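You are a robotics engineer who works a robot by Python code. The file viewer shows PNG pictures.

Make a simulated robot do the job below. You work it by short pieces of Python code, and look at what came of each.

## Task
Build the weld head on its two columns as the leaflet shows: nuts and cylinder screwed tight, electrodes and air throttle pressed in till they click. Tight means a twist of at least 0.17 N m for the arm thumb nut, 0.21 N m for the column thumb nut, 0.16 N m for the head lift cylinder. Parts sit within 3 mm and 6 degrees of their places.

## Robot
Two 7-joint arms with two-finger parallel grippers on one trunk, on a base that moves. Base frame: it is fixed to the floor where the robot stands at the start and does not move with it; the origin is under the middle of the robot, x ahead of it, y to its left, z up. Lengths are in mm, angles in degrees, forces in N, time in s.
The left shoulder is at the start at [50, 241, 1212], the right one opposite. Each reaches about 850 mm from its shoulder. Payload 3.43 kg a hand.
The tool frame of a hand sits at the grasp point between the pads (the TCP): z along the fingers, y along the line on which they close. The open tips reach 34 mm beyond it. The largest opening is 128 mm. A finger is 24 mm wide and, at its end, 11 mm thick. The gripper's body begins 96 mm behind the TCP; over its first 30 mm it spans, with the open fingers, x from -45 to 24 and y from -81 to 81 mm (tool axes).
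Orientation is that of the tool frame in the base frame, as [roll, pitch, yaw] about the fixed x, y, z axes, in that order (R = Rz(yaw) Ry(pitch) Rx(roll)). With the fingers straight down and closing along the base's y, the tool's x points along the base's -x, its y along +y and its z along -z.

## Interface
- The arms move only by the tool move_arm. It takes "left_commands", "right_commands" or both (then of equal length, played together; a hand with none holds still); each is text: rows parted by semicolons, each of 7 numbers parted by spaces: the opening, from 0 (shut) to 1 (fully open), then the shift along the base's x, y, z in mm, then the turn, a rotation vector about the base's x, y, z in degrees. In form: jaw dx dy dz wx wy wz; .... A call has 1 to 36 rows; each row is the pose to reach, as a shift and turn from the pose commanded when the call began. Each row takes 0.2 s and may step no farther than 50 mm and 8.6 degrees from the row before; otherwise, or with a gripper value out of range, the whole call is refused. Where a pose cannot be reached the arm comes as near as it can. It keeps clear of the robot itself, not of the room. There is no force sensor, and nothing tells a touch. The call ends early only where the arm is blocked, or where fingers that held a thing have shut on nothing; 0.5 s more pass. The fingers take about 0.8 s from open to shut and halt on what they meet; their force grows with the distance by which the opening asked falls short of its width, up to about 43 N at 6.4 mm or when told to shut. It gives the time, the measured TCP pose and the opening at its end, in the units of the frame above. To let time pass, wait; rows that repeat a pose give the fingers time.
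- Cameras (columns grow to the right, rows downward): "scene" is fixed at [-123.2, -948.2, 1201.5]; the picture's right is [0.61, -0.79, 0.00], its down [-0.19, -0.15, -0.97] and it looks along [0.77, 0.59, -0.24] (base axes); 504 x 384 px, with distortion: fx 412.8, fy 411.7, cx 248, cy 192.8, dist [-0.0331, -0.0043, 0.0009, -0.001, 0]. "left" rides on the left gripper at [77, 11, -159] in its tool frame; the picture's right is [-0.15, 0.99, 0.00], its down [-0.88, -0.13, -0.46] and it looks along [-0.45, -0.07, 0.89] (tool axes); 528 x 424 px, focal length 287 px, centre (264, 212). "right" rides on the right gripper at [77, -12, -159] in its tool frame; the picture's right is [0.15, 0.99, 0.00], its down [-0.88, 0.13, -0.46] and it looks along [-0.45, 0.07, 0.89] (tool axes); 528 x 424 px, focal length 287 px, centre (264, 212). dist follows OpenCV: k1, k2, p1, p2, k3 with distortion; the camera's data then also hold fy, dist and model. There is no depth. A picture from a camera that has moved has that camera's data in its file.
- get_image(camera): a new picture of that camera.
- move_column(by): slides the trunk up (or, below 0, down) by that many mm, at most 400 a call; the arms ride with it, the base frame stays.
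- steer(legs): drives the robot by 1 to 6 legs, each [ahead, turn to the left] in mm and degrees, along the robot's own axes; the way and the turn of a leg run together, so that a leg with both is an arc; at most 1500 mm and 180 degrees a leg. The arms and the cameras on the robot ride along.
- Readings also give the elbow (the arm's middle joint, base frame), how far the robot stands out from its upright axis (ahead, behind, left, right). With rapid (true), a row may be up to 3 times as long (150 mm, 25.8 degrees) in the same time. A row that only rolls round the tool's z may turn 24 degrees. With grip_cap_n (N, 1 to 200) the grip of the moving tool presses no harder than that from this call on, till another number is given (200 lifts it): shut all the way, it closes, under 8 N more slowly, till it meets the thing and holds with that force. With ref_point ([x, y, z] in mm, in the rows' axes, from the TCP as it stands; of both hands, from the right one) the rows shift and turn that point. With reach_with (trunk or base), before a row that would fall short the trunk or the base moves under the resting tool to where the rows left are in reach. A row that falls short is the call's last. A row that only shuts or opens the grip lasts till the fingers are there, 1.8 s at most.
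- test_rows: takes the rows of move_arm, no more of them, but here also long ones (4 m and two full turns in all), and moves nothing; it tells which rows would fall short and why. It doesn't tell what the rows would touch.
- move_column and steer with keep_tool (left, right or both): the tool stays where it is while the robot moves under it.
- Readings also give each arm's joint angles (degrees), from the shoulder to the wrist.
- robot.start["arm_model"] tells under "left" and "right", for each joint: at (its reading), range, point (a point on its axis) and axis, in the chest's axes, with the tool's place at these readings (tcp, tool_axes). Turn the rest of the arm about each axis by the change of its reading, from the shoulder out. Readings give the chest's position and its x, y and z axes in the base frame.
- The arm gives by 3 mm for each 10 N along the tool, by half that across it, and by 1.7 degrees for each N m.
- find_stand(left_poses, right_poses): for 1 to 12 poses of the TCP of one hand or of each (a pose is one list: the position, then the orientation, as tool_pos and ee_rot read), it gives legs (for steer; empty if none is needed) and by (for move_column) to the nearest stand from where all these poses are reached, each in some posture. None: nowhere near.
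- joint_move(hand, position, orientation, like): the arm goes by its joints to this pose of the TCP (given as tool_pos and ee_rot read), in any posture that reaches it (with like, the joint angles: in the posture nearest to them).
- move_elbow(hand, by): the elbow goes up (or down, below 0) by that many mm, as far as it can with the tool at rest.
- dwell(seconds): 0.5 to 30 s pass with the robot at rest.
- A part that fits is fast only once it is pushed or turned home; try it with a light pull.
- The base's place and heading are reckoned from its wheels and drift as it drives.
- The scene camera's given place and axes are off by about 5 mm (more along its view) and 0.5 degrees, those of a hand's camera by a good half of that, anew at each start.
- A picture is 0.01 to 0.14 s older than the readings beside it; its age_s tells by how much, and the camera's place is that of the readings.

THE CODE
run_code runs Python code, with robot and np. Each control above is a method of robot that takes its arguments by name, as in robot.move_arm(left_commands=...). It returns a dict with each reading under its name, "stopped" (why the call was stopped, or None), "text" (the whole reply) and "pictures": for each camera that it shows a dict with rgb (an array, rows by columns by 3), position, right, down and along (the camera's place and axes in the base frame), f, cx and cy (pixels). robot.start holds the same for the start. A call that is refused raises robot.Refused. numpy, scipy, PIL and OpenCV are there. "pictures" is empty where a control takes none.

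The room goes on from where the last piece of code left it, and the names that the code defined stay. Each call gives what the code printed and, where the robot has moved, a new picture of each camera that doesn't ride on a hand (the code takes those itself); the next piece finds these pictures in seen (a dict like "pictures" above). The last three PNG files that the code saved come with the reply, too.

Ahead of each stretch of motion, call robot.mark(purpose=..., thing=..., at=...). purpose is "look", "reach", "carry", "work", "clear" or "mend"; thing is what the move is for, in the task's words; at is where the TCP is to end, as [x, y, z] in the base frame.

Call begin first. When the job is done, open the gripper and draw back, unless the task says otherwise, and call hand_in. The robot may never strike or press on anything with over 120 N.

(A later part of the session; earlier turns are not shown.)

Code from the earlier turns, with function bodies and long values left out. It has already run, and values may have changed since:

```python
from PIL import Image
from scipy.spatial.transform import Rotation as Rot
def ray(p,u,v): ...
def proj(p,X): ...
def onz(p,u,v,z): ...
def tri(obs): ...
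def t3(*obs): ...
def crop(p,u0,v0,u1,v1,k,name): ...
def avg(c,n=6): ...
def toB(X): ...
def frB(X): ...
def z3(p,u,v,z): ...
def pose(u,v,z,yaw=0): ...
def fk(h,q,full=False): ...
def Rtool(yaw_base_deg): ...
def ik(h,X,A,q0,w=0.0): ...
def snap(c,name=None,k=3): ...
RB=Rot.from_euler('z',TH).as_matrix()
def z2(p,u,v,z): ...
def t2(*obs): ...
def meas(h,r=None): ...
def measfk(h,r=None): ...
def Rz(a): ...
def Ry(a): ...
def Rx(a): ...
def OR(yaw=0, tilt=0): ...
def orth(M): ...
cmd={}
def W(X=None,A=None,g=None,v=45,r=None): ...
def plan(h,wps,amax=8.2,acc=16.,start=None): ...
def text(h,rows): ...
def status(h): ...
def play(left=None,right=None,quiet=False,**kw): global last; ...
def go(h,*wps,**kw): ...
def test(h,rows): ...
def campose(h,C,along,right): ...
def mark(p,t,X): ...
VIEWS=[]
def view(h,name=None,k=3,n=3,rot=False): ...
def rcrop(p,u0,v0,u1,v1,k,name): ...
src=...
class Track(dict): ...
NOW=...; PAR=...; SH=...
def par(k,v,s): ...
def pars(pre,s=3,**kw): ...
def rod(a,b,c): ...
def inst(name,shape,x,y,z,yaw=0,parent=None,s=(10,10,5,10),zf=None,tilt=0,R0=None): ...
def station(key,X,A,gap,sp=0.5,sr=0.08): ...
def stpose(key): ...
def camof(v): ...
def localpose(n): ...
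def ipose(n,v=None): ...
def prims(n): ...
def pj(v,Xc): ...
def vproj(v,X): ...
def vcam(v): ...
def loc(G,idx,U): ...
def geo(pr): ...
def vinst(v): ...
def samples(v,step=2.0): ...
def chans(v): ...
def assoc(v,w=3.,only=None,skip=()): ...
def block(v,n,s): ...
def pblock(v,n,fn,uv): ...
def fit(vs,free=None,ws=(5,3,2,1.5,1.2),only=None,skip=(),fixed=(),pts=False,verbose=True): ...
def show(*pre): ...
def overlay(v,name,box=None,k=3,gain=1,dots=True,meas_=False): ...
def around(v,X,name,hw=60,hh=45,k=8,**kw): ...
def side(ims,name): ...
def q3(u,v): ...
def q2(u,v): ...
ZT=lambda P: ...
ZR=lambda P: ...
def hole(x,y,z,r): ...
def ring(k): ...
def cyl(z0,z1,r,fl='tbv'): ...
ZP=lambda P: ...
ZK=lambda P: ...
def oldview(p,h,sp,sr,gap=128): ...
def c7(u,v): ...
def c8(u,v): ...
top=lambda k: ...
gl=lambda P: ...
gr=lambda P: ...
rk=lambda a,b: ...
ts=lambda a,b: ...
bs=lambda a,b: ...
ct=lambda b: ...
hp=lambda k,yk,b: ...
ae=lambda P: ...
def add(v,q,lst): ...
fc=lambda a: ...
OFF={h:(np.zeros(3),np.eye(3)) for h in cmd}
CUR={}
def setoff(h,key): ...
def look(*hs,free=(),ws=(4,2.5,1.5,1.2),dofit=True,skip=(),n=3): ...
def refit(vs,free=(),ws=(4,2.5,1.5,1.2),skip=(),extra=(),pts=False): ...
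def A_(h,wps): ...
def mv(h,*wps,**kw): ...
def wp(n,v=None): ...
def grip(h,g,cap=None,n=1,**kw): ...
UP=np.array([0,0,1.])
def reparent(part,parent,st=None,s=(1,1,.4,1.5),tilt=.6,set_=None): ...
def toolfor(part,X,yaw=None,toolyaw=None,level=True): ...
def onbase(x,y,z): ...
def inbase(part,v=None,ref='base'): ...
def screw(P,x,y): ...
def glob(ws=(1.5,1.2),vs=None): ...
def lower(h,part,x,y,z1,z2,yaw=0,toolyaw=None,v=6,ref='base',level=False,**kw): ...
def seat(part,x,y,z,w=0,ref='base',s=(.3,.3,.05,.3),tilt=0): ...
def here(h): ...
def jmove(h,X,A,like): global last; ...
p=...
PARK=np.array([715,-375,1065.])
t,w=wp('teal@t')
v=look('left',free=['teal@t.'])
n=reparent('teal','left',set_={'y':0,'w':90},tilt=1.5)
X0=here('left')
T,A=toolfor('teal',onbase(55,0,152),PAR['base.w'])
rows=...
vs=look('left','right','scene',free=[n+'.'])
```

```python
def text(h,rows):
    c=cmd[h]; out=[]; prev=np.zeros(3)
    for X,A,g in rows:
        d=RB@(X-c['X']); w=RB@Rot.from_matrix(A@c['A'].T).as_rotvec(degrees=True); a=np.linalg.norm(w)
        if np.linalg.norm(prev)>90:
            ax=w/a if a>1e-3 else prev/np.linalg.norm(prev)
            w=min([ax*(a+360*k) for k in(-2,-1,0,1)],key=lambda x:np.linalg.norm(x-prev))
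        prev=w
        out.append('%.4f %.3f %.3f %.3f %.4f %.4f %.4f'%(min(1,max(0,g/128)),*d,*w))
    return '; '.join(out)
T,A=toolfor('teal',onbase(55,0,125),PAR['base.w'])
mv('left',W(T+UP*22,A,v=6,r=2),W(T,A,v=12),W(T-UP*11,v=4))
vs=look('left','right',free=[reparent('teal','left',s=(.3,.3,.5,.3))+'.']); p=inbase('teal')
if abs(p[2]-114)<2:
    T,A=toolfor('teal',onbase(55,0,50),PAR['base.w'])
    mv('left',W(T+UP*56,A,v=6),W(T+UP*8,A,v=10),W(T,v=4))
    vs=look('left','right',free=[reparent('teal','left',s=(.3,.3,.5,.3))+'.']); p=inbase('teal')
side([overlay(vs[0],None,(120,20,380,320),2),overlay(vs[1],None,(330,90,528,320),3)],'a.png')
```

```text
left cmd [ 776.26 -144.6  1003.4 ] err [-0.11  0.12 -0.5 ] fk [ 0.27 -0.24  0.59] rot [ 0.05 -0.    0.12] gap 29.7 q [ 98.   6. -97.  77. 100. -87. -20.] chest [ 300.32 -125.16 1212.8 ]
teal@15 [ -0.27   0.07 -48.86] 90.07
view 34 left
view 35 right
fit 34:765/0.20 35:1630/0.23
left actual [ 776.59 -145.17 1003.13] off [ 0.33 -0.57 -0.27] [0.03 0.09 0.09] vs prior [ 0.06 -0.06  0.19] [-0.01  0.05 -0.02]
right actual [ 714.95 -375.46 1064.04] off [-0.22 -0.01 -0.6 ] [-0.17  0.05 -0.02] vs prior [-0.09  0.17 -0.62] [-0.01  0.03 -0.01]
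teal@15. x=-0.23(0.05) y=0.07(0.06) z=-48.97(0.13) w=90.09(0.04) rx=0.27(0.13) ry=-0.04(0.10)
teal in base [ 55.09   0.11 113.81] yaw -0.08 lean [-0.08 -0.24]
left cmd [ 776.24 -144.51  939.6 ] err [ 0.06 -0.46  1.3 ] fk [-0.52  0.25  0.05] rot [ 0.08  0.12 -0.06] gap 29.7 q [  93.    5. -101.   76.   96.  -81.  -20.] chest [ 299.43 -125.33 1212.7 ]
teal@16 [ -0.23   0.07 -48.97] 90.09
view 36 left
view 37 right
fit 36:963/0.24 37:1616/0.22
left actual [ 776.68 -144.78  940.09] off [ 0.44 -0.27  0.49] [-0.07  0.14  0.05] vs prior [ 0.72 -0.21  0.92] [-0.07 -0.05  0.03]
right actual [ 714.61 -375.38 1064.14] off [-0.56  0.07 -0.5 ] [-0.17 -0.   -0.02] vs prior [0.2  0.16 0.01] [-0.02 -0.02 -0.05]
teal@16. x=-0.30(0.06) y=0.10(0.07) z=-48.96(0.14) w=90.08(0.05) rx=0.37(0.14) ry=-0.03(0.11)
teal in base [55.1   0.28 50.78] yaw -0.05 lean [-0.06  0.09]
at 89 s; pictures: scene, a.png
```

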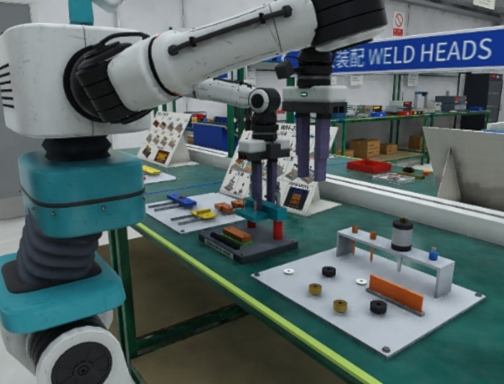

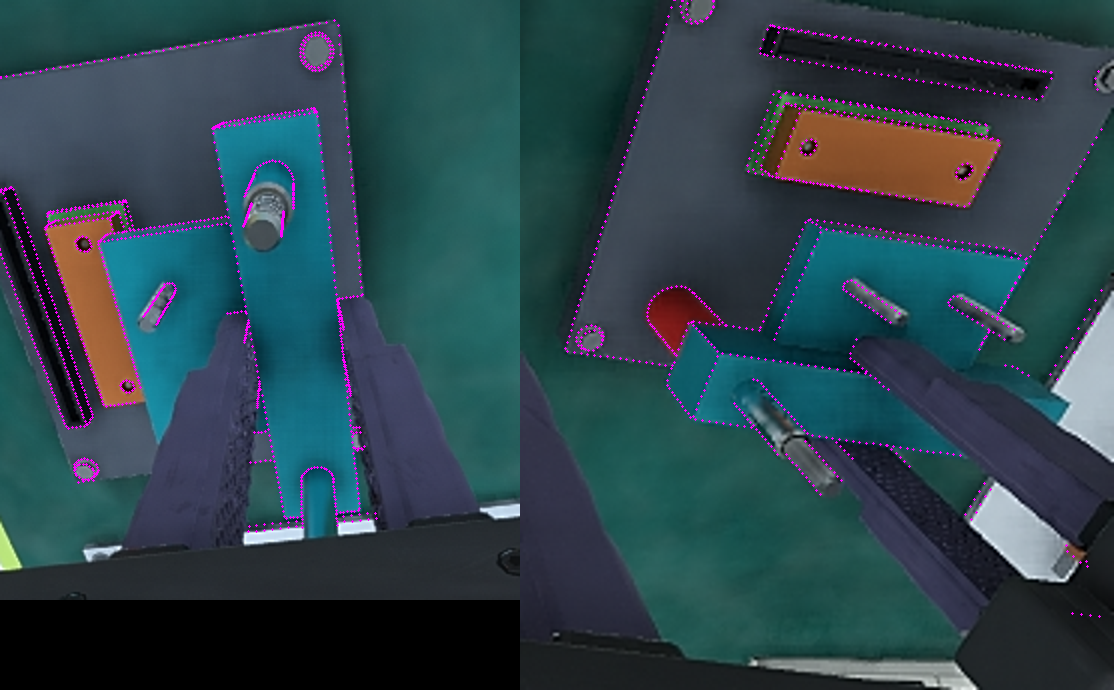

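```python
mark('clear','teal head slide',here('left')+UP*100)
grip('left',38); nt=seat('teal',55,0,50,s=(.3,.3,.5,.3),tilt=.5)
X0=here('left'); t,w=wp('yellow@t'); T=t+UP*39+Rz(w)@[-16,0,0]
OFF['left']=(np.array([.1,-.4,0]),rod(-.1,0,0))
mark('reach','yellow insulating plate',T)
mv('left',W(X0+UP*115,v=28,r=22),W([750,0,1035],OR(-35),g=24,r=60),W(T+UP*55,OR(w),g=16,r=25),W(T,v=14))
vs=look('left','right','scene',free=['yellow@t.',nt+'.']); overlay(vs[0],'a.png',k=2); print(T,w)
par('T.sr',2.5,.3); par('T.sx',43,.3)
glob(); show('T.','Y.','M.',nt+'.')
side([around(vs[1],onbase(12,0,85),None,45,30,9,dots=False),around(vs[2],onbase(12,0,85),None,25,20,14)],'b.png')
for b in (-1,1): print([vproj(vs[1],onbase(12,22*b,z))[0] for z in (92,94,96)], vproj(vs[1],onbase(12,0,85)))
```

```text
left cmd [ 776.24 -144.51  939.6 ] err [ 0.2  -1.25  1.3 ] fk [-0.19 -0.2   1.51] rot [-0.02  0.12 -0.06] gap 37.7 q [  93.    5. -101.   76.   96.  -81.  -20.] chest [ 299.21 -125.3  1212.8 ]
left cmd [719.77 100.23 874.97] err [-0.07  0.18 -0.47] fk [-0.4  -0.61  0.16] rot [ 0.01 -0.09 -0.06] gap 16.6 q [  93.   48. -113.  109.   85.  -70.   64.] chest [ 299.67 -125.78 1212.4 ]
view 38 left
view 39 right
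fit 38:807/0.26 39:1716/0.22 40:789/0.16
left actual [719.75  99.7  874.42] off [-0.01 -0.53 -0.55] [ 0.03 -0.07 -0.02] vs prior [ 0.57 -0.01  0.07] [ 0.02 -0.01  0.02]
right actual [ 714.48 -375.27 1064.26] off [-0.69  0.17 -0.38] [-0.19 -0.02 -0.01] vs prior [-0.1  0.7 -0.3] [-0.03 -0.    0.02]
yellow@t. x=735.78(0.07) y=100.64(0.08) w=3.03(0.12)
teal@17. x=54.80(0.08) y=0.32(0.12) z=49.72(0.10) w=0.04(0.07) rx=-0.09(0.10) ry=-0.48(0.16)
[719.87  99.83 874.97] 3.1645892008204477
fit 2:1368/0.19 3:1008/0.15 4:814/0.16 5:592/0.20 6:396/0.23 7:1344/0.18 8:593/0.20 9:1389/0.18 10:653/0.20 11:1532/0.17 12:1067/0.18 13:867/0.16 14:1020/0.15 15:924/0.15 16:828/0.18 17:888/0.14 18:1140/0.16 19:1019/0.17 20:744/0.18 21:1605/0.19 22:1002/0.23 23:1790/0.18 24:1694/0.17 25:1246/0.19 26:979/0.26 27:1750/0.19 28:1648/0.18 29:1293/0.23 30:855/0.20 31:670/0.18 32:1692/0.20 33:793/0.14 34:762/0.18 35:1638/0.20 36:961/0.21 37:1631/0.20 38:807/0.24 39:1732/0.20 40:786/0.15
8 s
heleft. x=2.48(0.10) y=-2.41(0.07) z=-0.83(0.22) rx=-0.23(0.02) ry=-0.15(0.02) rz=-0.37(0.02)
heright. x=-1.80(0.09) y=-0.80(0.06) z=4.84(0.23) rx=0.10(0.02) ry=-0.07(0.02) rz=-0.12(0.02)
f left=0.29(0.54) right=0.75(0.49) scene=-0.23(1.02) ing.dy=0.42(0.02) ing.hx=11.68(0.02) ing.t=9.00(1.00) ing.z=32.45(0.20)
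zt =825.63(0.21)
base. x=721.52(0.10) y=-144.87(0.10) z=840.13(0.21) w=0.05(0.02)
left actual [719.52  99.81 874.39] off [-0.24 -0.41 -0.58] [-0.   -0.08 -0.02] vs prior [0.34 0.11 0.04] [-0.02 -0.02  0.02]
right actual [ 714.48 -375.35 1064.18] off [-0.69  0.09 -0.46] [-0.17 -0.02 -0.  ] vs prior [-0.1   0.62 -0.38] [-0.01 -0.    0.03]
T. hx=14.99(0.02) hy=71.96(0.02) t=30.05(0.03) r=6.14(0.03) sx=43.32(0.04) sy=21.98(0.03) sr=2.40(0.02) sh=44.02(3.00) tx=63.72(0.04) ty=41.78(0.03) tt=11.98(0.04)
Y. hx=23.91(0.02) hy=41.98(0.02) t=4.06(0.03) r=3.14(0.04) rh=15.94(0.03) ry=3.11(0.02) ox=0.06(0.05)
M. b=20.54(0.08) f=20.00(0.50) hy=18.01(0.02) t=14.02(0.03) n=51.50(0.08) ny=10.00(0.02) e=42.02(0.11) r=3.46(0.05) er=3.42(0.06) nt=16.00(-1.00)
teal@17. x=54.88(0.09) y=0.33(0.12) z=49.62(0.11) w=0.04(0.07) rx=-0.04(0.10) ry=-0.36(0.16)
[array([453.41, 195.2 ]), array([454.49, 195.96]), array([455.58, 196.73])] [[468.5  195.36]]
[array([491.52, 200.75]), array([492.81, 201.54]), array([494.11, 202.33])] [[468.5  195.36]]
at 95 s; pictures: scene, a.png, b.png
```

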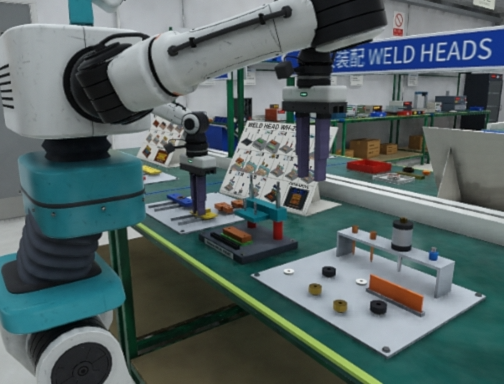

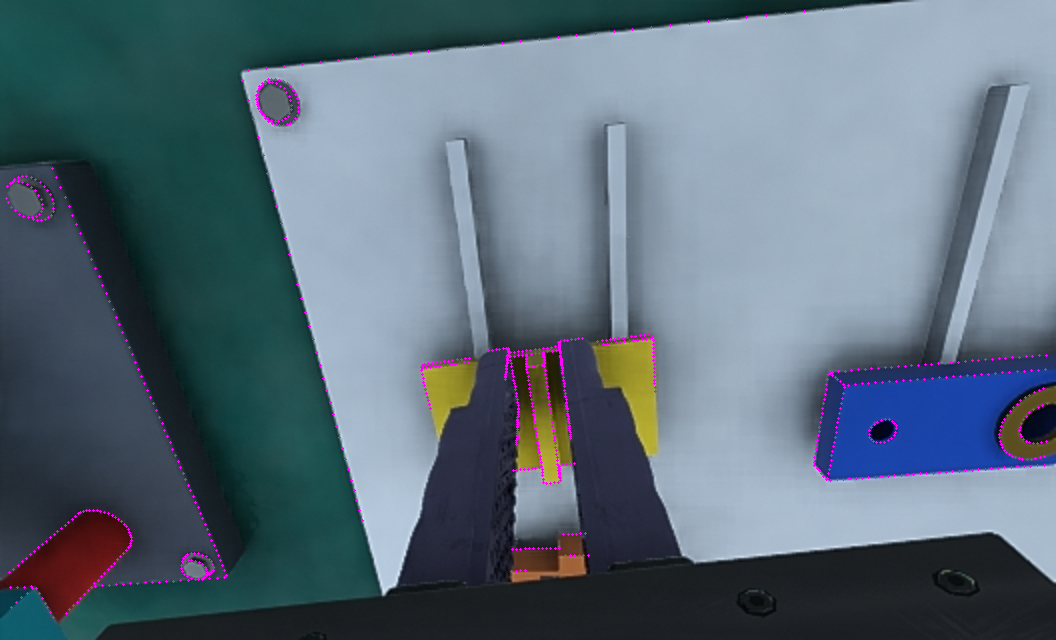

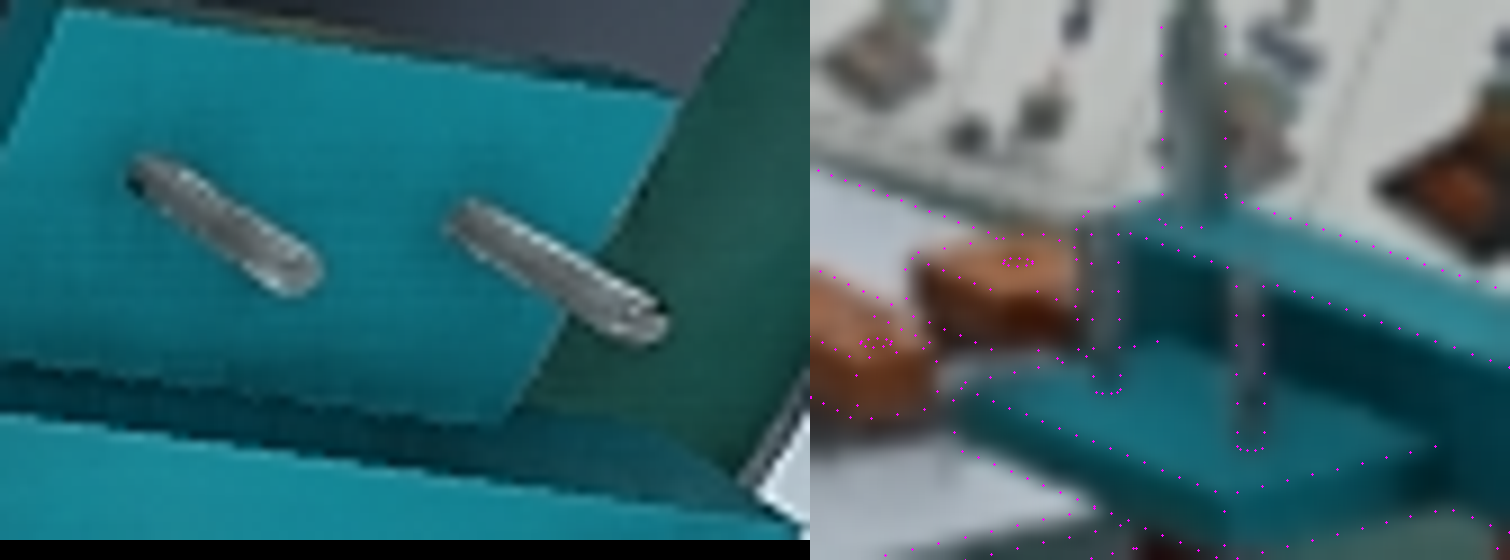

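```python
par('T.sr',3,.2); par('T.sx',44,.3); par('T.sh',46,1)
glob((1.2,1.0)); show('T.',nt+'.')
def ont(x,y,z,v=None,n=None):
    R_,t=ipose(n or NOW['teal'],v); return t+R_@[x,y,z]
def tin(v): return [k for k in v['inst'] if k.startswith('teal')][0]
ims=[around(VIEWS[i],ont(-44,22*b,32,VIEWS[i],tin(VIEWS[i])),None,22,22,9) for i,b in ((39,-1),(39,1),(36,1),(32,-1))]
side(ims,'a.png')
```

```text
fit 2:1375/0.19 3:1007/0.15 4:810/0.16 5:592/0.20 6:395/0.23 7:1339/0.18 8:592/0.20 9:1388/0.18 10:649/0.20 11:1536/0.17 12:1064/0.19 13:867/0.16 14:1019/0.15 15:922/0.15 16:827/0.18 17:885/0.14 18:1139/0.16 19:1017/0.17 20:751/0.19 21:1599/0.19 22:999/0.23 23:1788/0.18 24:1696/0.18 25:1243/0.19 26:984/0.26 27:1745/0.19 28:1644/0.18 29:1292/0.23 30:867/0.20 31:680/0.17 32:1685/0.20 33:794/0.14 34:771/0.17 35:1637/0.20 36:964/0.21 37:1631/0.20 38:807/0.24 39:1736/0.19 40:782/0.15
8 s
heleft. x=2.49(0.10) y=-2.40(0.07) z=-0.83(0.22) rx=-0.23(0.02) ry=-0.15(0.02) rz=-0.37(0.02)
heright. x=-1.81(0.09) y=-0.80(0.06) z=4.87(0.23) rx=0.10(0.02) ry=-0.07(0.02) rz=-0.13(0.02)
f left=0.32(0.54) right=0.69(0.49) scene=-0.17(1.02) ing.dy=0.42(0.02) ing.hx=11.68(0.02) ing.t=9.00(1.00) ing.z=32.47(0.20)
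zt =825.62(0.21)
base. x=721.51(0.10) y=-144.87(0.10) z=840.12(0.21) w=0.05(0.02)
left actual [719.51  99.81 874.38] off [-0.26 -0.41 -0.58] [-0.   -0.08 -0.02] vs prior [0.33 0.11 0.04] [-0.02 -0.02  0.02]
right actual [ 714.5  -375.35 1064.17] off [-0.67  0.1  -0.47] [-0.17 -0.02 -0.  ] vs prior [-0.09  0.62 -0.39] [-0.01 -0.    0.03]
T. hx=14.99(0.02) hy=71.96(0.02) t=30.04(0.03) r=6.15(0.03) sx=43.99(0.04) sy=21.98(0.03) sr=2.98(0.02) sh=46.00(1.00) tx=63.71(0.04) ty=41.78(0.03) tt=11.99(0.04)
teal@17. x=54.85(0.09) y=0.36(0.12) z=49.64(0.10) w=0.04(0.07) rx=-0.03(0.10) ry=-0.32(0.16)
at 95 s; pictures: a.png
```

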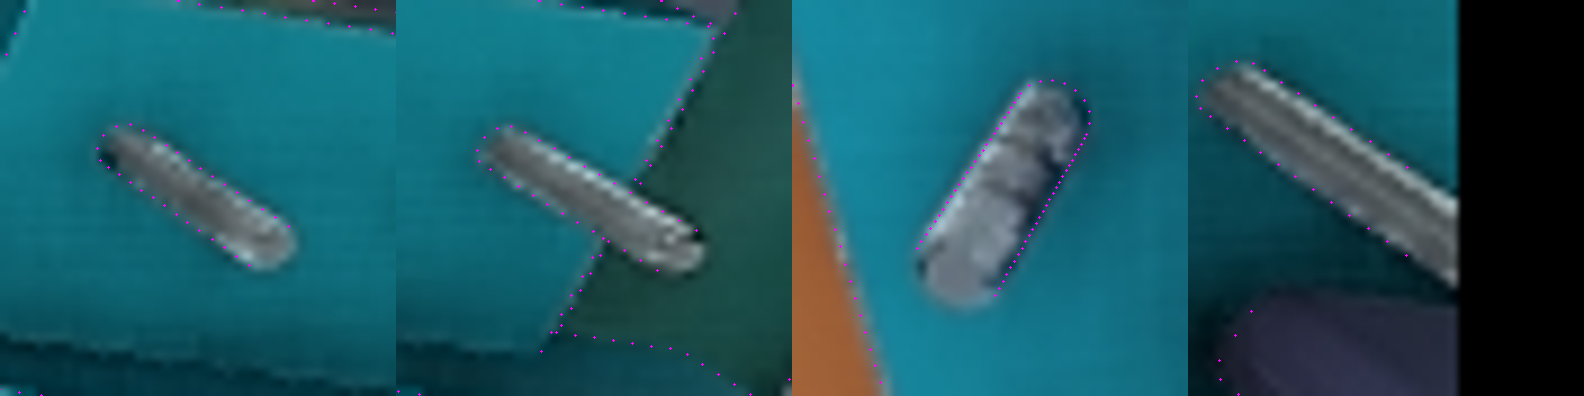

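```python
par('T.sx',44,.04); par('T.sr',3,.04); par('M.e',42,.04); par('Y.ox',0,.02)
grip('left',0,cap=30)
n=reparent('yellow','left',set_={'y':0,'w':0}); X0=here('left')
T,A=toolfor('yellow',ont(-44,0,52),wp(nt)[1])
mark('carry','yellow insulating plate',T-UP*40)
OFF['left']=(np.array([.1,-.4,0.2]),rod(-.1,0,0))
mv('left',W(X0+[0,-10,110],v=30,r=45),W(T+UP*22,A,r=10),W(T,v=12))
vs=look('left','right',free=[n+'.']); inbase('yellow',ref=nt)
def two(vs,X,name='a.png',**kw): side([around(v,X,None,*( (70,60,5) if np.linalg.norm(camof(v)[1]-X)<280 else (44,37,8)),**kw) for v in vs],name)
two(vs,ont(-44,0,45))
```

```text
left cmd [719.77 100.23 874.97] err [-0.1   0.27 -0.47] fk [-0.03  0.19  0.16] rot [ 0.01 -0.09 -0.06] gap 6.0 q [  93.   48. -113.  109.   85.  -70.   64.] chest [ 299.67 -125.78 1212.4 ]
yellow@18 [ 16.36  -0.01 -38.71] 0.03
left cmd [ 715.62 -144.13  980.03] err [-0.12 -1.33  0.87] fk [-1.02 -0.96  0.54] rot [-0.1  -0.2   0.11] gap 6.0 q [ 102.    8. -102.   93.  101.  -79.   82.] chest [ 299.67 -125.78 1212.1 ]
view 41 left
view 42 right
fit 41:1524/0.20 42:1721/0.19
left actual [ 715.23 -144.62  979.84] off [-0.39 -0.49 -0.19] [-0.03 -0.12  0.14] vs prior [ 0.3   0.57 -0.2 ] [0.01 0.04 0.12]
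right actual [ 714.46 -375.41 1064.18] off [-0.71  0.04 -0.46] [-0.17 -0.05 -0.01] vs prior [-0.42  0.41 -0.93] [-0.03  0.03 -0.01]
yellow@18. x=16.32(0.09) y=-0.05(0.06) z=-38.34(0.14) w=-0.06(0.13) rx=-0.11(0.22) ry=0.18(0.25)
yellow in teal@17 [-44.45  -0.05  52.02] yaw 0.09 lean [0.37 0.01]
at 100 s; pictures: scene, a.png
```

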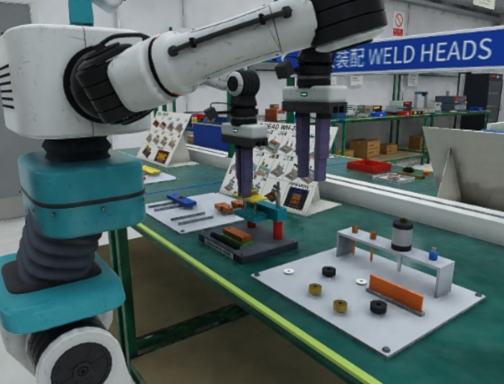

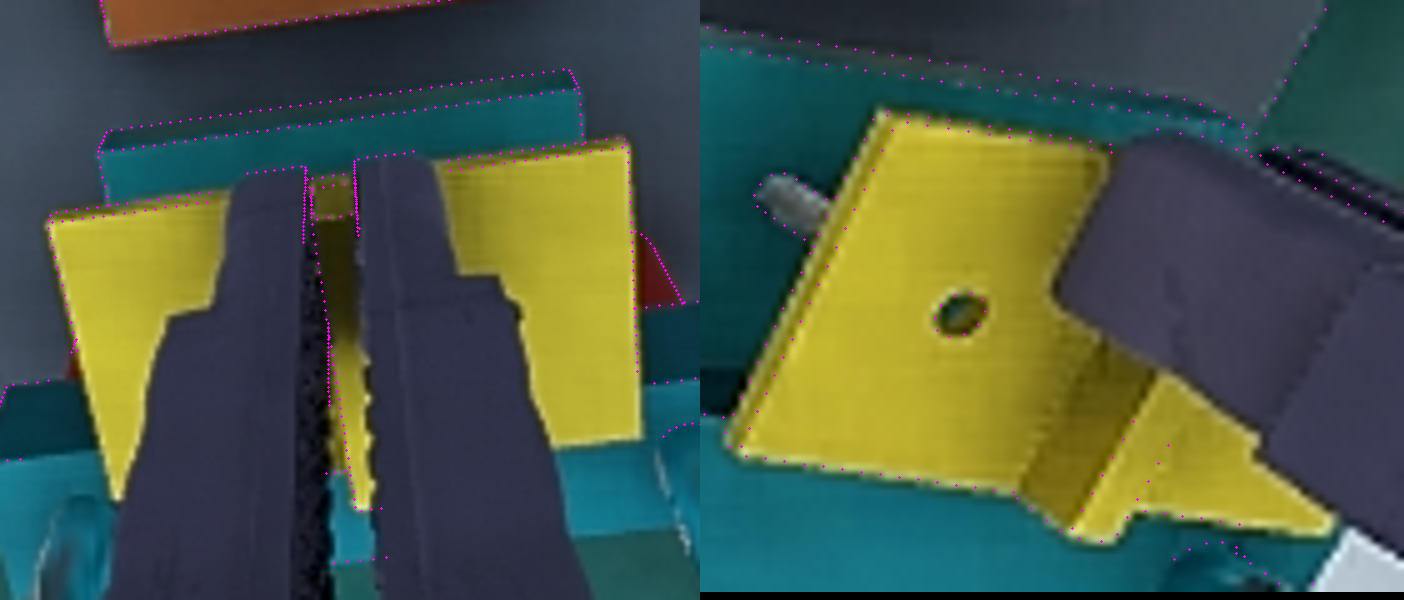

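```python
def slide(h,part,x,y,zs,ref,yaw=0,toolyaw=None,vs_=(4,),level=False,**kw):
    Rb,tb=ipose(ref); w=np.degrees(np.arctan2(Rb[1,0],Rb[0,0])); wps=[]
    for i,z in enumerate(zs):
        T,A=toolfor(part,tb+Rb@[x,y,z],w+yaw,toolyaw,level); wps.append(W(T,A,v=vs_[min(i,len(vs_)-1)],r=1))
    return mv(h,*wps,**kw)
slide('left','yellow',-44,0,(49.5,41.5),nt,vs_=(3,))
vs=look('left','right',free=[reparent('yellow','left',s=(.5,.5,1.5,.5),tilt=3)+'.']); p=inbase('yellow',ref=nt)
if abs(p[2]-41.5)<1.3:
    slide('left','yellow',-44,0,(38,17,11.8),nt,vs_=(5,7,3))
    vs=look('left','right',free=[reparent('yellow','left',s=(.5,.5,1.5,.5),tilt=3)+'.']); p=inbase('yellow',ref=nt)
two(vs,ont(-44,0,25))
```

```text
left cmd [ 716.2  -144.01  969.55] err [ 0.17 -0.56  0.45] fk [-0.43 -0.08  0.93] rot [ 0.07 -0.22  0.19] gap 6.0 q [ 101.    8. -103.   93.  100.  -78.   82.] chest [ 299.76 -125.75 1212.1 ]
yellow@19 [ 16.32  -0.05 -38.34] -0.06
view 43 left
view 44 right
fit 43:1507/0.20 44:1681/0.19
left actual [ 715.24 -144.24  970.07] off [-0.96 -0.22  0.53] [ 0.05 -0.2   0.22] vs prior [-0.56  0.04  0.55] [ 0.    0.02 -0.01]
right actual [ 714.46 -375.53 1064.14] off [-0.71 -0.08 -0.5 ] [-0.15 -0.02 -0.  ] vs prior [-0.3   0.28 -0.5 ] [-0.01  0.02 -0.01]
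yellow@19. x=16.19(0.09) y=-0.06(0.06) z=-38.40(0.14) w=0.18(0.13) rx=0.43(0.24) ry=0.72(0.27)
yellow in teal@17 [-44.64   0.33  42.18] yaw 0.32 lean [ 0.96 -0.54]
left cmd [ 717.07 -144.22  939.19] err [ 0.15 -0.41  1.01] fk [-0.92 -0.65  1.57] rot [ 0.15 -0.5   0.11] gap 6.0 q [  98.    8. -105.   92.   97.  -76.   82.] chest [ 299.54 -125.71 1212.2 ]
yellow@20 [ 16.19  -0.06 -38.4 ] 0.18
view 45 left
view 46 right
fit 45:1176/0.18 46:1636/0.20
left actual [ 716.42 -144.92  940.3 ] off [-0.65 -0.7   1.11] [ 0.14 -0.31  0.06] vs prior [-0.    0.31  0.25] [-0.03  0.09  0.  ]
right actual [ 714.47 -375.45 1064.17] off [-0.7  -0.01 -0.47] [-0.15 -0.01 -0.  ] vs prior [ 0.01  0.49 -0.36] [ 0.    0.01 -0.  ]
yellow@20. x=16.25(0.11) y=-0.03(0.06) z=-38.20(0.17) w=0.09(0.16) rx=0.17(0.28) ry=0.48(0.33)
yellow in teal@17 [-43.55  -0.43  12.61] yaw -0.25 lean [ 0.69 -0.29]
at 102 s; pictures: scene, a.png
```

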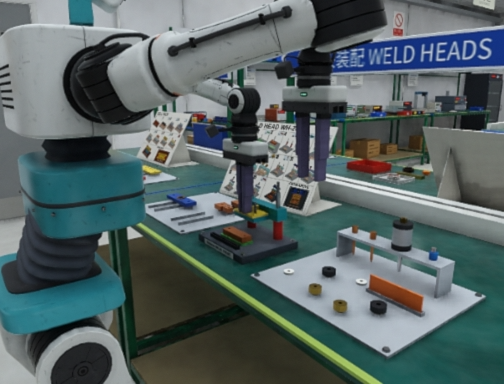

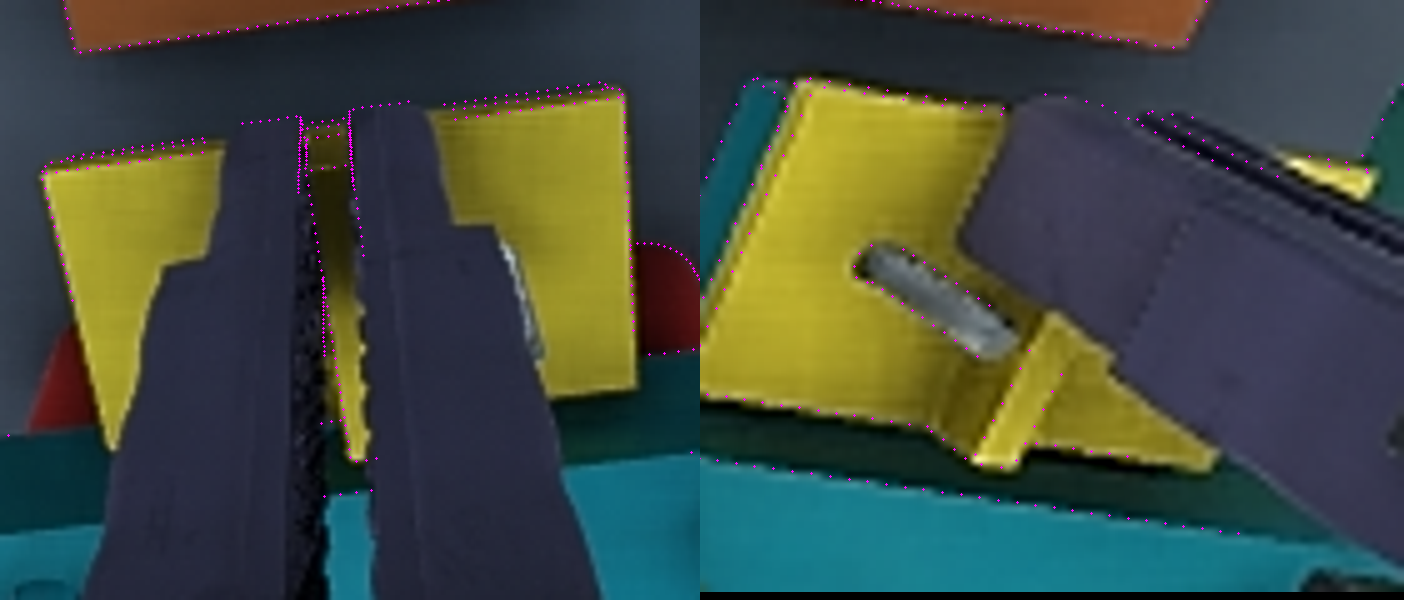

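```python
mark('clear','yellow insulating plate',here('left')+UP*55)
grip('left',14); ny=seat('yellow',-44,0,12,ref=nt,s=(.4,.4,.4,.6))
X0=here('left'); t,w=wp('arm1@t'); T=t+UP*35+Rz(w)@[-38,0,0]
OFF['left']=(np.array([0,-.4,-.2]),rod(-.05,0.05,0))
mark('reach','copper electrode arm',T)
mv('left',W(X0+[-4,0,55],v=25,r=22),W([750,-20,985],OR(40),g=24,r=50),W(T+UP*55,OR(w),g=30,r=25),W(T,v=14))
vs=look('left','right',free=['arm1@t.',ny+'.']); overlay(vs[0],'a.png',k=2); print(T,w)
```

```text
left cmd [ 717.07 -144.22  939.19] err [-0.67 -0.45  0.01] fk [-0.17 -0.73  0.79] rot [-0.25 -0.2   0.11] gap 14.0 q [  97.    8. -105.   92.   97.  -76.   82.] chest [ 299.76 -125.75 1212.1 ]
left cmd [813.46  84.99 870.9 ] err [0.43 0.08 0.3 ] fk [-0.18 -0.21  0.3 ] rot [ 0.26  0.13 -0.01] gap 30.5 q [  92.   34. -114.   84.   94.  -68.  134.] chest [ 300.4  -125.77 1218.  ]
view 47 left
view 48 right
fit 47:437/0.18 48:1767/0.20
left actual [813.38  83.96 871.58] off [-0.08 -1.03  0.68] [0.23 0.11 0.03] vs prior [ 0.15 -0.77  0.82] [-0.02  0.    0.02]
right actual [ 714.61 -375.19 1064.82] off [-0.56  0.25  0.19] [-0.17 -0.06  0.02] vs prior [-0.56  0.56  0.03] [-0.03  0.    0.04]
arm1@t. x=816.28(0.10) y=122.51(0.11) w=85.79(0.12)
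yellow@21. x=-43.50(0.15) y=-0.56(0.22) z=11.83(0.29) w=-0.04(0.22)
[813.46  84.59 870.7 ] 85.80881030185459
at 107 s; pictures: scene, a.png
```

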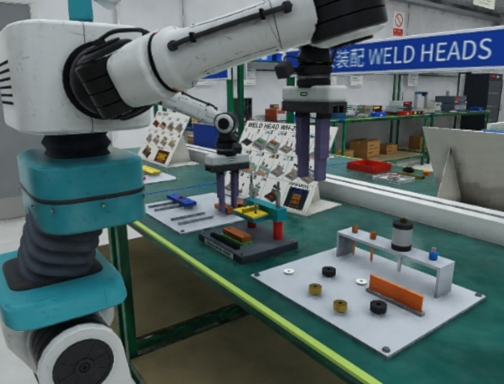

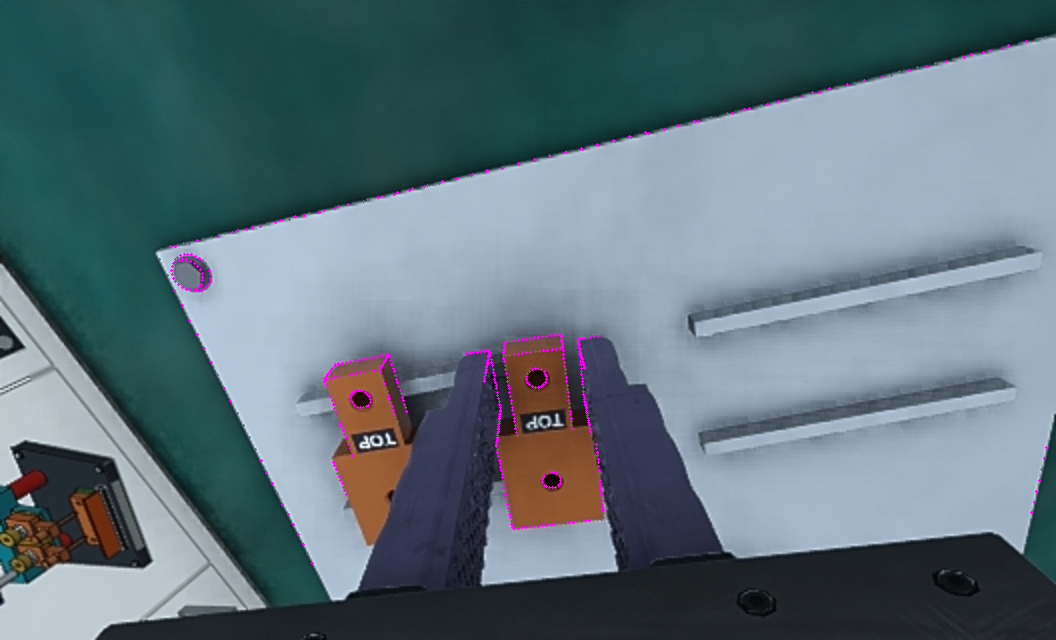

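```python
grip('left',0,cap=43)
n=reparent('arm1','left',set_={'y':0,'w':0},tilt=3); X0=here('left')
T,A=toolfor('arm1',ont(-44,22,53),wp(nt)[1])
mark('carry','copper electrode arm',T-UP*37)
OFF['left']=(np.array([-.4,-.4,0.1]),rod(-.05,-.1,0.1))
mv('left',W(X0+[0,0,65],v=25,r=28),W([715,15,T[2]+20],OR(25),r=45),W(T+UP*20,A,r=10),W(T,v=12))
vs=look('left','right',free=[n+'.',ny+'.']); inbase('arm1',ref=nt)
two(vs,ont(-56,22,50))
```

```text
left cmd [813.46  84.99 870.9 ] err [0.65 0.05 0.1 ] fk [ 1.19 -0.5   1.32] rot [ 0.26  0.13 -0.01] gap 19.6 q [  92.   34. -114.   84.   94.  -68.  134.] chest [ 300.62 -125.81 1217.8 ]
arm1@22 [ 38.49  -0.15 -36.07] -0.05
left cmd [ 693.94 -122.17  978.47] err [-0.81 -1.8   1.23] fk [ 0.25 -0.41  0.99] rot [-0.05  0.2   0.21] gap 19.6 q [ 101.   13. -102.  101.   99.  -79.   85.] chest [ 300.81 -125.75 1217.7 ]
view 49 left
view 50 right
fit 49:1095/0.19 50:1762/0.19
left actual [ 693.38 -123.03  979.4 ] off [-0.57 -0.86  0.93] [-0.07  0.23  0.09] vs prior [-0.32 -0.12  0.66] [-0.01  0.02 -0.02]
right actual [ 714.65 -375.36 1064.07] off [-0.52  0.09 -0.57] [-0.17 -0.02 -0.  ] vs prior [-0.86  0.37 -0.54] [-0.03  0.02  0.02]
arm1@22. x=38.42(0.11) y=-0.00(0.11) z=-34.78(0.13) w=-0.01(0.12) rx=-0.02(0.33) ry=-0.29(0.28)
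yellow@21. x=-43.56(0.11) y=-0.47(0.10) z=11.75(0.14) w=0.10(0.22)
arm1 in teal@17 [-44.42  21.52  54.91] yaw -0.02 lean [0.36 0.  ]
at 112 s; pictures: scene, a.png
```

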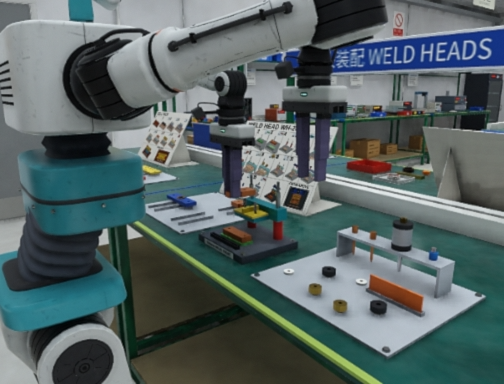

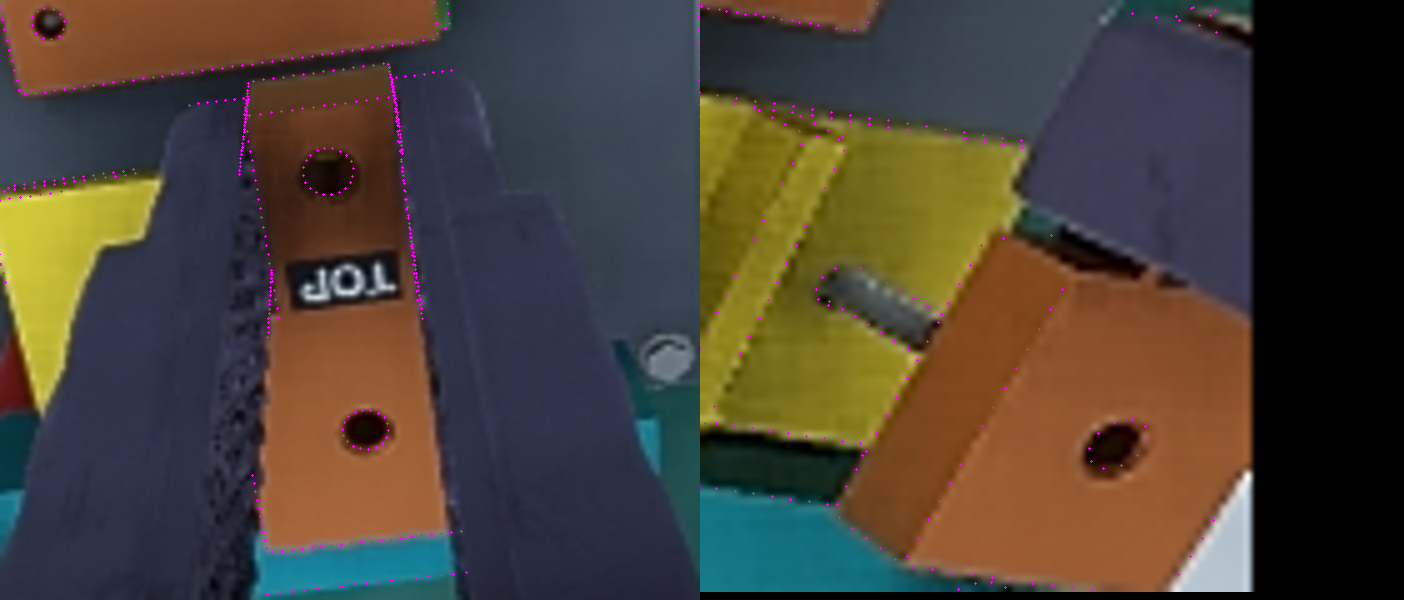

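```python
def pin(v,part): return [k for k in v['inst'] if k.startswith(part)][0]
def onp(part,x,y,z,v=None):
    R_,t=ipose(pin(v,part) if v else NOW[part],v or {'st':CUR}); return t+R_@[x,y,z]
def stack(rows,name):
    ims=[]
    for r_ in rows: side(r_,'/tmp/_r.png'); ims.append(Image.open('/tmp/_r.png').copy())
    o=Image.new('RGB',(max(i.width for i in ims),sum(i.height for i in ims))); y=0
    for i in ims: o.paste(i,(0,y)); y+=i.height
    o.save(name)
stack([[around(VIEWS[i],onp(pt,x,0,14,VIEWS[i]),None,9,9,17,gain=1.6) for i,pt in ((2,'arm1'),(2,'arm2'),(47,'arm1'),(49,'arm1'),(25,'arm1'))] for x in (0,-42)],'a.png')
```

```text
at 112 s; pictures: _r.png, a.png
```

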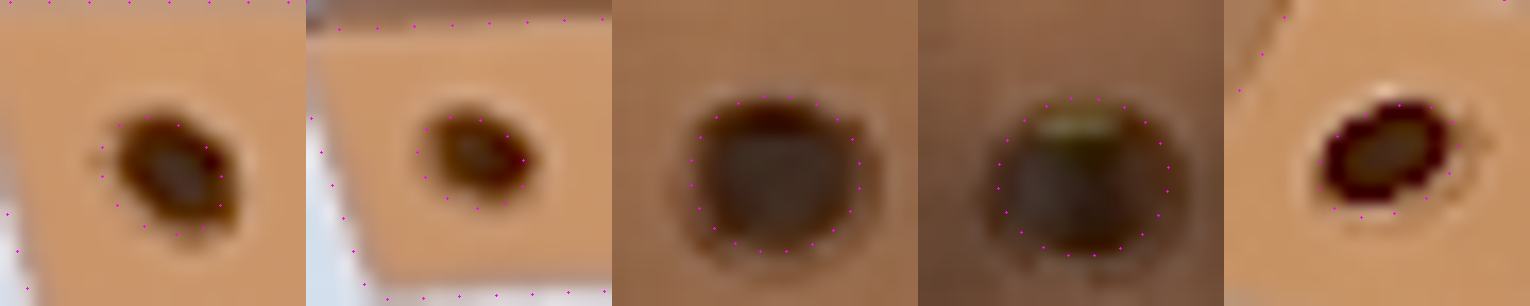

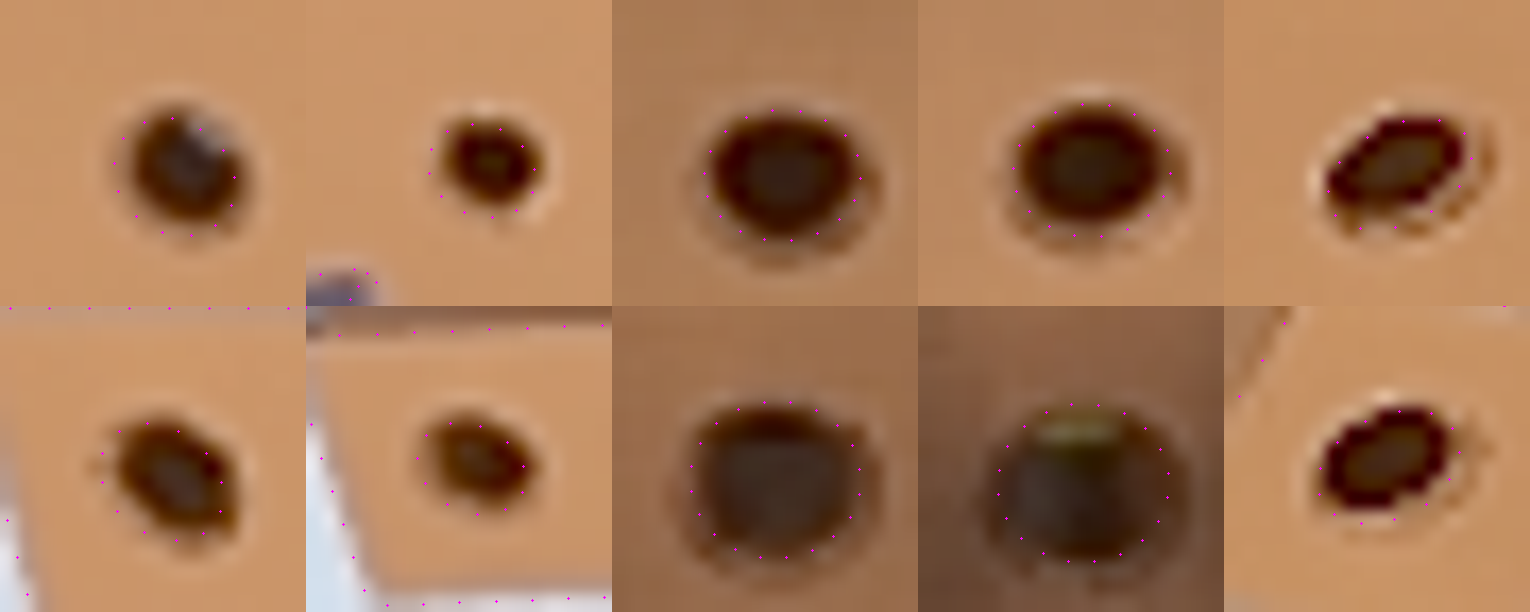

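```python
def side(ims,name=None):
    o=Image.new('RGB',(sum(i.width for i in ims),max(i.height for i in ims))); x=0
    for i in ims: o.paste(i,(x,0)); x+=i.width
    if name: o.save(name)
    return o
def stack(rows,name):
    ims=[side(r_) for r_ in rows]
    o=Image.new('RGB',(max(i.width for i in ims),sum(i.height for i in ims))); y=0
    for i in ims: o.paste(i,(0,y)); y+=i.height
    o.save(name)
par('M.d',1.3,.7); par('M.de',1.3,.7); par('M.e',42,.5)
SH['arm']=lambda P:[('b',(P['M.b']-P['M.f'])/2,0,0,P['M.t'],(P['M.b']+P['M.f'])/2,P['M.hy'],'tbvx'),('b',-(P['M.n']+P['M.f'])/2,0,0,P['M.t'],(P['M.n']-P['M.f'])/2,P['M.ny'],'tbvX'),('h',0,0,P['M.t']-P['M.d'],P['M.t']-P['M.d'],P['M.r'],P['M.r'],'ti'),('h',-P['M.e'],0,P['M.t']-P['M.de'],P['M.t']-P['M.de'],P['M.er'],P['M.er'],'ti')]
src=src.replace("        if 'o' in fl: hit&=nm!=n\n","        if 'o' in fl: hit&=nm!=n\n        if n in inner: hit&=~((nm==n)&np.isin(idx,inner[n]))\n").replace("eid=0\n","eid=0; inner={}\n",1).replace("            if k!='h': solids.append","            if 'i' in fl: inner.setdefault(n,[]).append(i)\n            if k!='h': solids.append")
exec(src)
glob((1.5,1.2,1.2)); show('M.',n+'.',nt+'.',ny+'.'); inbase('arm1',ref=nt)
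```

```text
fit 2:1375/0.19 3:1010/0.15 4:810/0.16 5:591/0.20 6:394/0.23 7:1345/0.18 8:595/0.20 9:1390/0.18 10:653/0.20 11:1537/0.18 12:1071/0.19 13:866/0.16 14:1017/0.15 15:914/0.15 16:828/0.19 17:887/0.14 18:1140/0.16 19:1014/0.17 20:750/0.19 21:1592/0.19 22:999/0.24 23:1792/0.17 24:1697/0.17 25:1250/0.18 26:983/0.26 27:1746/0.19 28:1646/0.18 29:1295/0.23 30:869/0.20 31:678/0.17 32:1687/0.19 33:794/0.14 34:770/0.17 35:1635/0.19 36:962/0.22 37:1633/0.19 38:807/0.23 39:1736/0.19 40:781/0.15 41:1526/0.19 42:1718/0.19 43:1514/0.19 44:1676/0.19 45:1205/0.17 46:1635/0.20 47:433/0.18 48:1766/0.19 49:1117/0.18 50:1759/0.18
13 s
heleft. x=2.31(0.09) y=-2.38(0.06) z=-0.58(0.19) rx=-0.21(0.02) ry=-0.15(0.02) rz=-0.38(0.02)
heright. x=-1.92(0.08) y=-0.82(0.06) z=5.16(0.20) rx=0.10(0.02) ry=-0.07(0.02) rz=-0.13(0.02)
f left=0.37(0.48) right=0.93(0.45) scene=-0.13(1.01) ing.dy=0.32(0.02) ing.hx=11.66(0.02) ing.t=9.00(1.00) ing.z=32.52(0.18)
zt =825.26(0.18)
base. x=721.70(0.09) y=-144.90(0.08) z=839.75(0.18) w=0.06(0.02)
left actual [ 693.42 -123.1   979.41] off [-0.52 -0.93  0.93] [-0.06  0.22  0.09] vs prior [-0.27 -0.19  0.66] [-0.01  0.   -0.02]
right actual [ 714.69 -375.46 1064.11] off [-0.48 -0.02 -0.52] [-0.17 -0.03 -0.  ] vs prior [-0.82  0.27 -0.49] [-0.03  0.01  0.02]
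M. b=20.07(0.07) f=20.00(0.50) hy=18.01(0.02) t=14.07(0.03) n=51.96(0.07) ny=10.00(0.02) e=42.00(0.09) r=3.32(0.04) er=3.35(0.04) nt=16.00(-1.00) d=0.91(0.08) de=0.92(0.09)
arm1@22. x=38.97(0.13) y=-0.01(0.10) z=-35.06(0.19) w=-0.09(0.11) rx=0.02(0.33) ry=-0.13(0.29)
teal@17. x=54.89(0.05) y=0.28(0.04) z=49.78(0.06) w=0.01(0.03) rx=-0.01(0.04) ry=-0.45(0.08)
yellow@21. x=-43.51(0.09) y=-0.49(0.10) z=11.77(0.14) w=-0.03(0.16)
arm1 in teal@17 [-43.94  21.54  54.95] yaw -0.08 lean [ 0.64 -0.02]
at 112 s; pictures: none, as the robot has not moved
```

```python
for k,x in {'M.b':20,'M.n':52,'M.e':42}.items(): par(k,x,.04)
slide('left','arm1',-44,22,(49.5,41),nt,vs_=(3,))
vs=look('left','right',free=[reparent('arm1','left',s=(.5,.5,1.5,.5),tilt=3)+'.']); p=inbase('arm1',ref=nt)
if abs(p[2]-41)<1.5:
    slide('left','arm1',-44,22,(38,21,15.8),nt,vs_=(5,6,3))
    vs=look('left','right',free=[reparent('arm1','left',s=(.5,.5,1.5,.5),tilt=3)+'.']); p=inbase('arm1',ref=nt)
two(vs,ont(-56,22,25))
```

```text
left cmd [ 693.8  -121.77  964.31] err [-1.01  0.63  0.29] fk [1.01 0.07 1.1 ] rot [-0.06 -0.08 -0.07] gap 19.6 q [ 100.   13. -104.  101.   97.  -77.   86.] chest [ 300.84 -125.84 1217.7 ]
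arm1@23 [ 38.97  -0.01 -35.06] -0.09
view 51 left
view 52 right
fit 51:1065/0.17 52:1746/0.18
left actual [ 693.47 -122.1   964.83] off [-0.32 -0.33  0.52] [ 0.   -0.05  0.  ] vs prior [-0.53 -0.47  0.38] [-0.    0.03  0.01]
right actual [ 714.64 -375.56 1064.09] off [-0.53 -0.12 -0.55] [-0.15 -0.02 -0.01] vs prior [-0.86  0.27 -0.48] [-0.02  0.03  0.01]
arm1@23. x=39.02(0.11) y=-0.03(0.10) z=-35.08(0.13) w=-0.08(0.12) rx=0.15(0.35) ry=-0.23(0.24)
arm1 in teal@17 [-43.58  22.56  40.75] yaw -0.08 lean [-0.05 -0.23]
left cmd [ 693.74 -122.35  939.54] err [-0.66 -1.11 -0.74] fk [ 0.91 -0.97  1.66] rot [ 0.1  -0.35 -0.05] gap 19.6 q [  97.   12. -106.  100.   94.  -75.   86.] chest [ 300.46 -125.64 1218.5 ]
arm1@24 [ 39.02  -0.03 -35.08] -0.08
view 53 left
view 54 right
fit 53:1001/0.18 54:1748/0.19
left actual [ 693.32 -123.44  940.39] off [-0.42 -1.09  0.84] [ 0.1  -0.29  0.01] vs prior [-0.55  0.2   0.41] [0.05 0.06 0.02]
right actual [ 714.49 -375.26 1064.4 ] off [-0.68  0.18 -0.24] [-0.17 -0.04  0.  ] vs prior [-0.49  0.36  0.03] [-0.01 -0.   -0.  ]
arm1@24. x=38.78(0.10) y=-0.08(0.12) z=-35.02(0.15) w=-0.21(0.13) rx=0.44(0.36) ry=0.44(0.21)
arm1 in teal@17 [-44.19  21.25  16.35] yaw -0.12 lean [ 0.66 -0.54]
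at 115 s; pictures: scene, a.png
```

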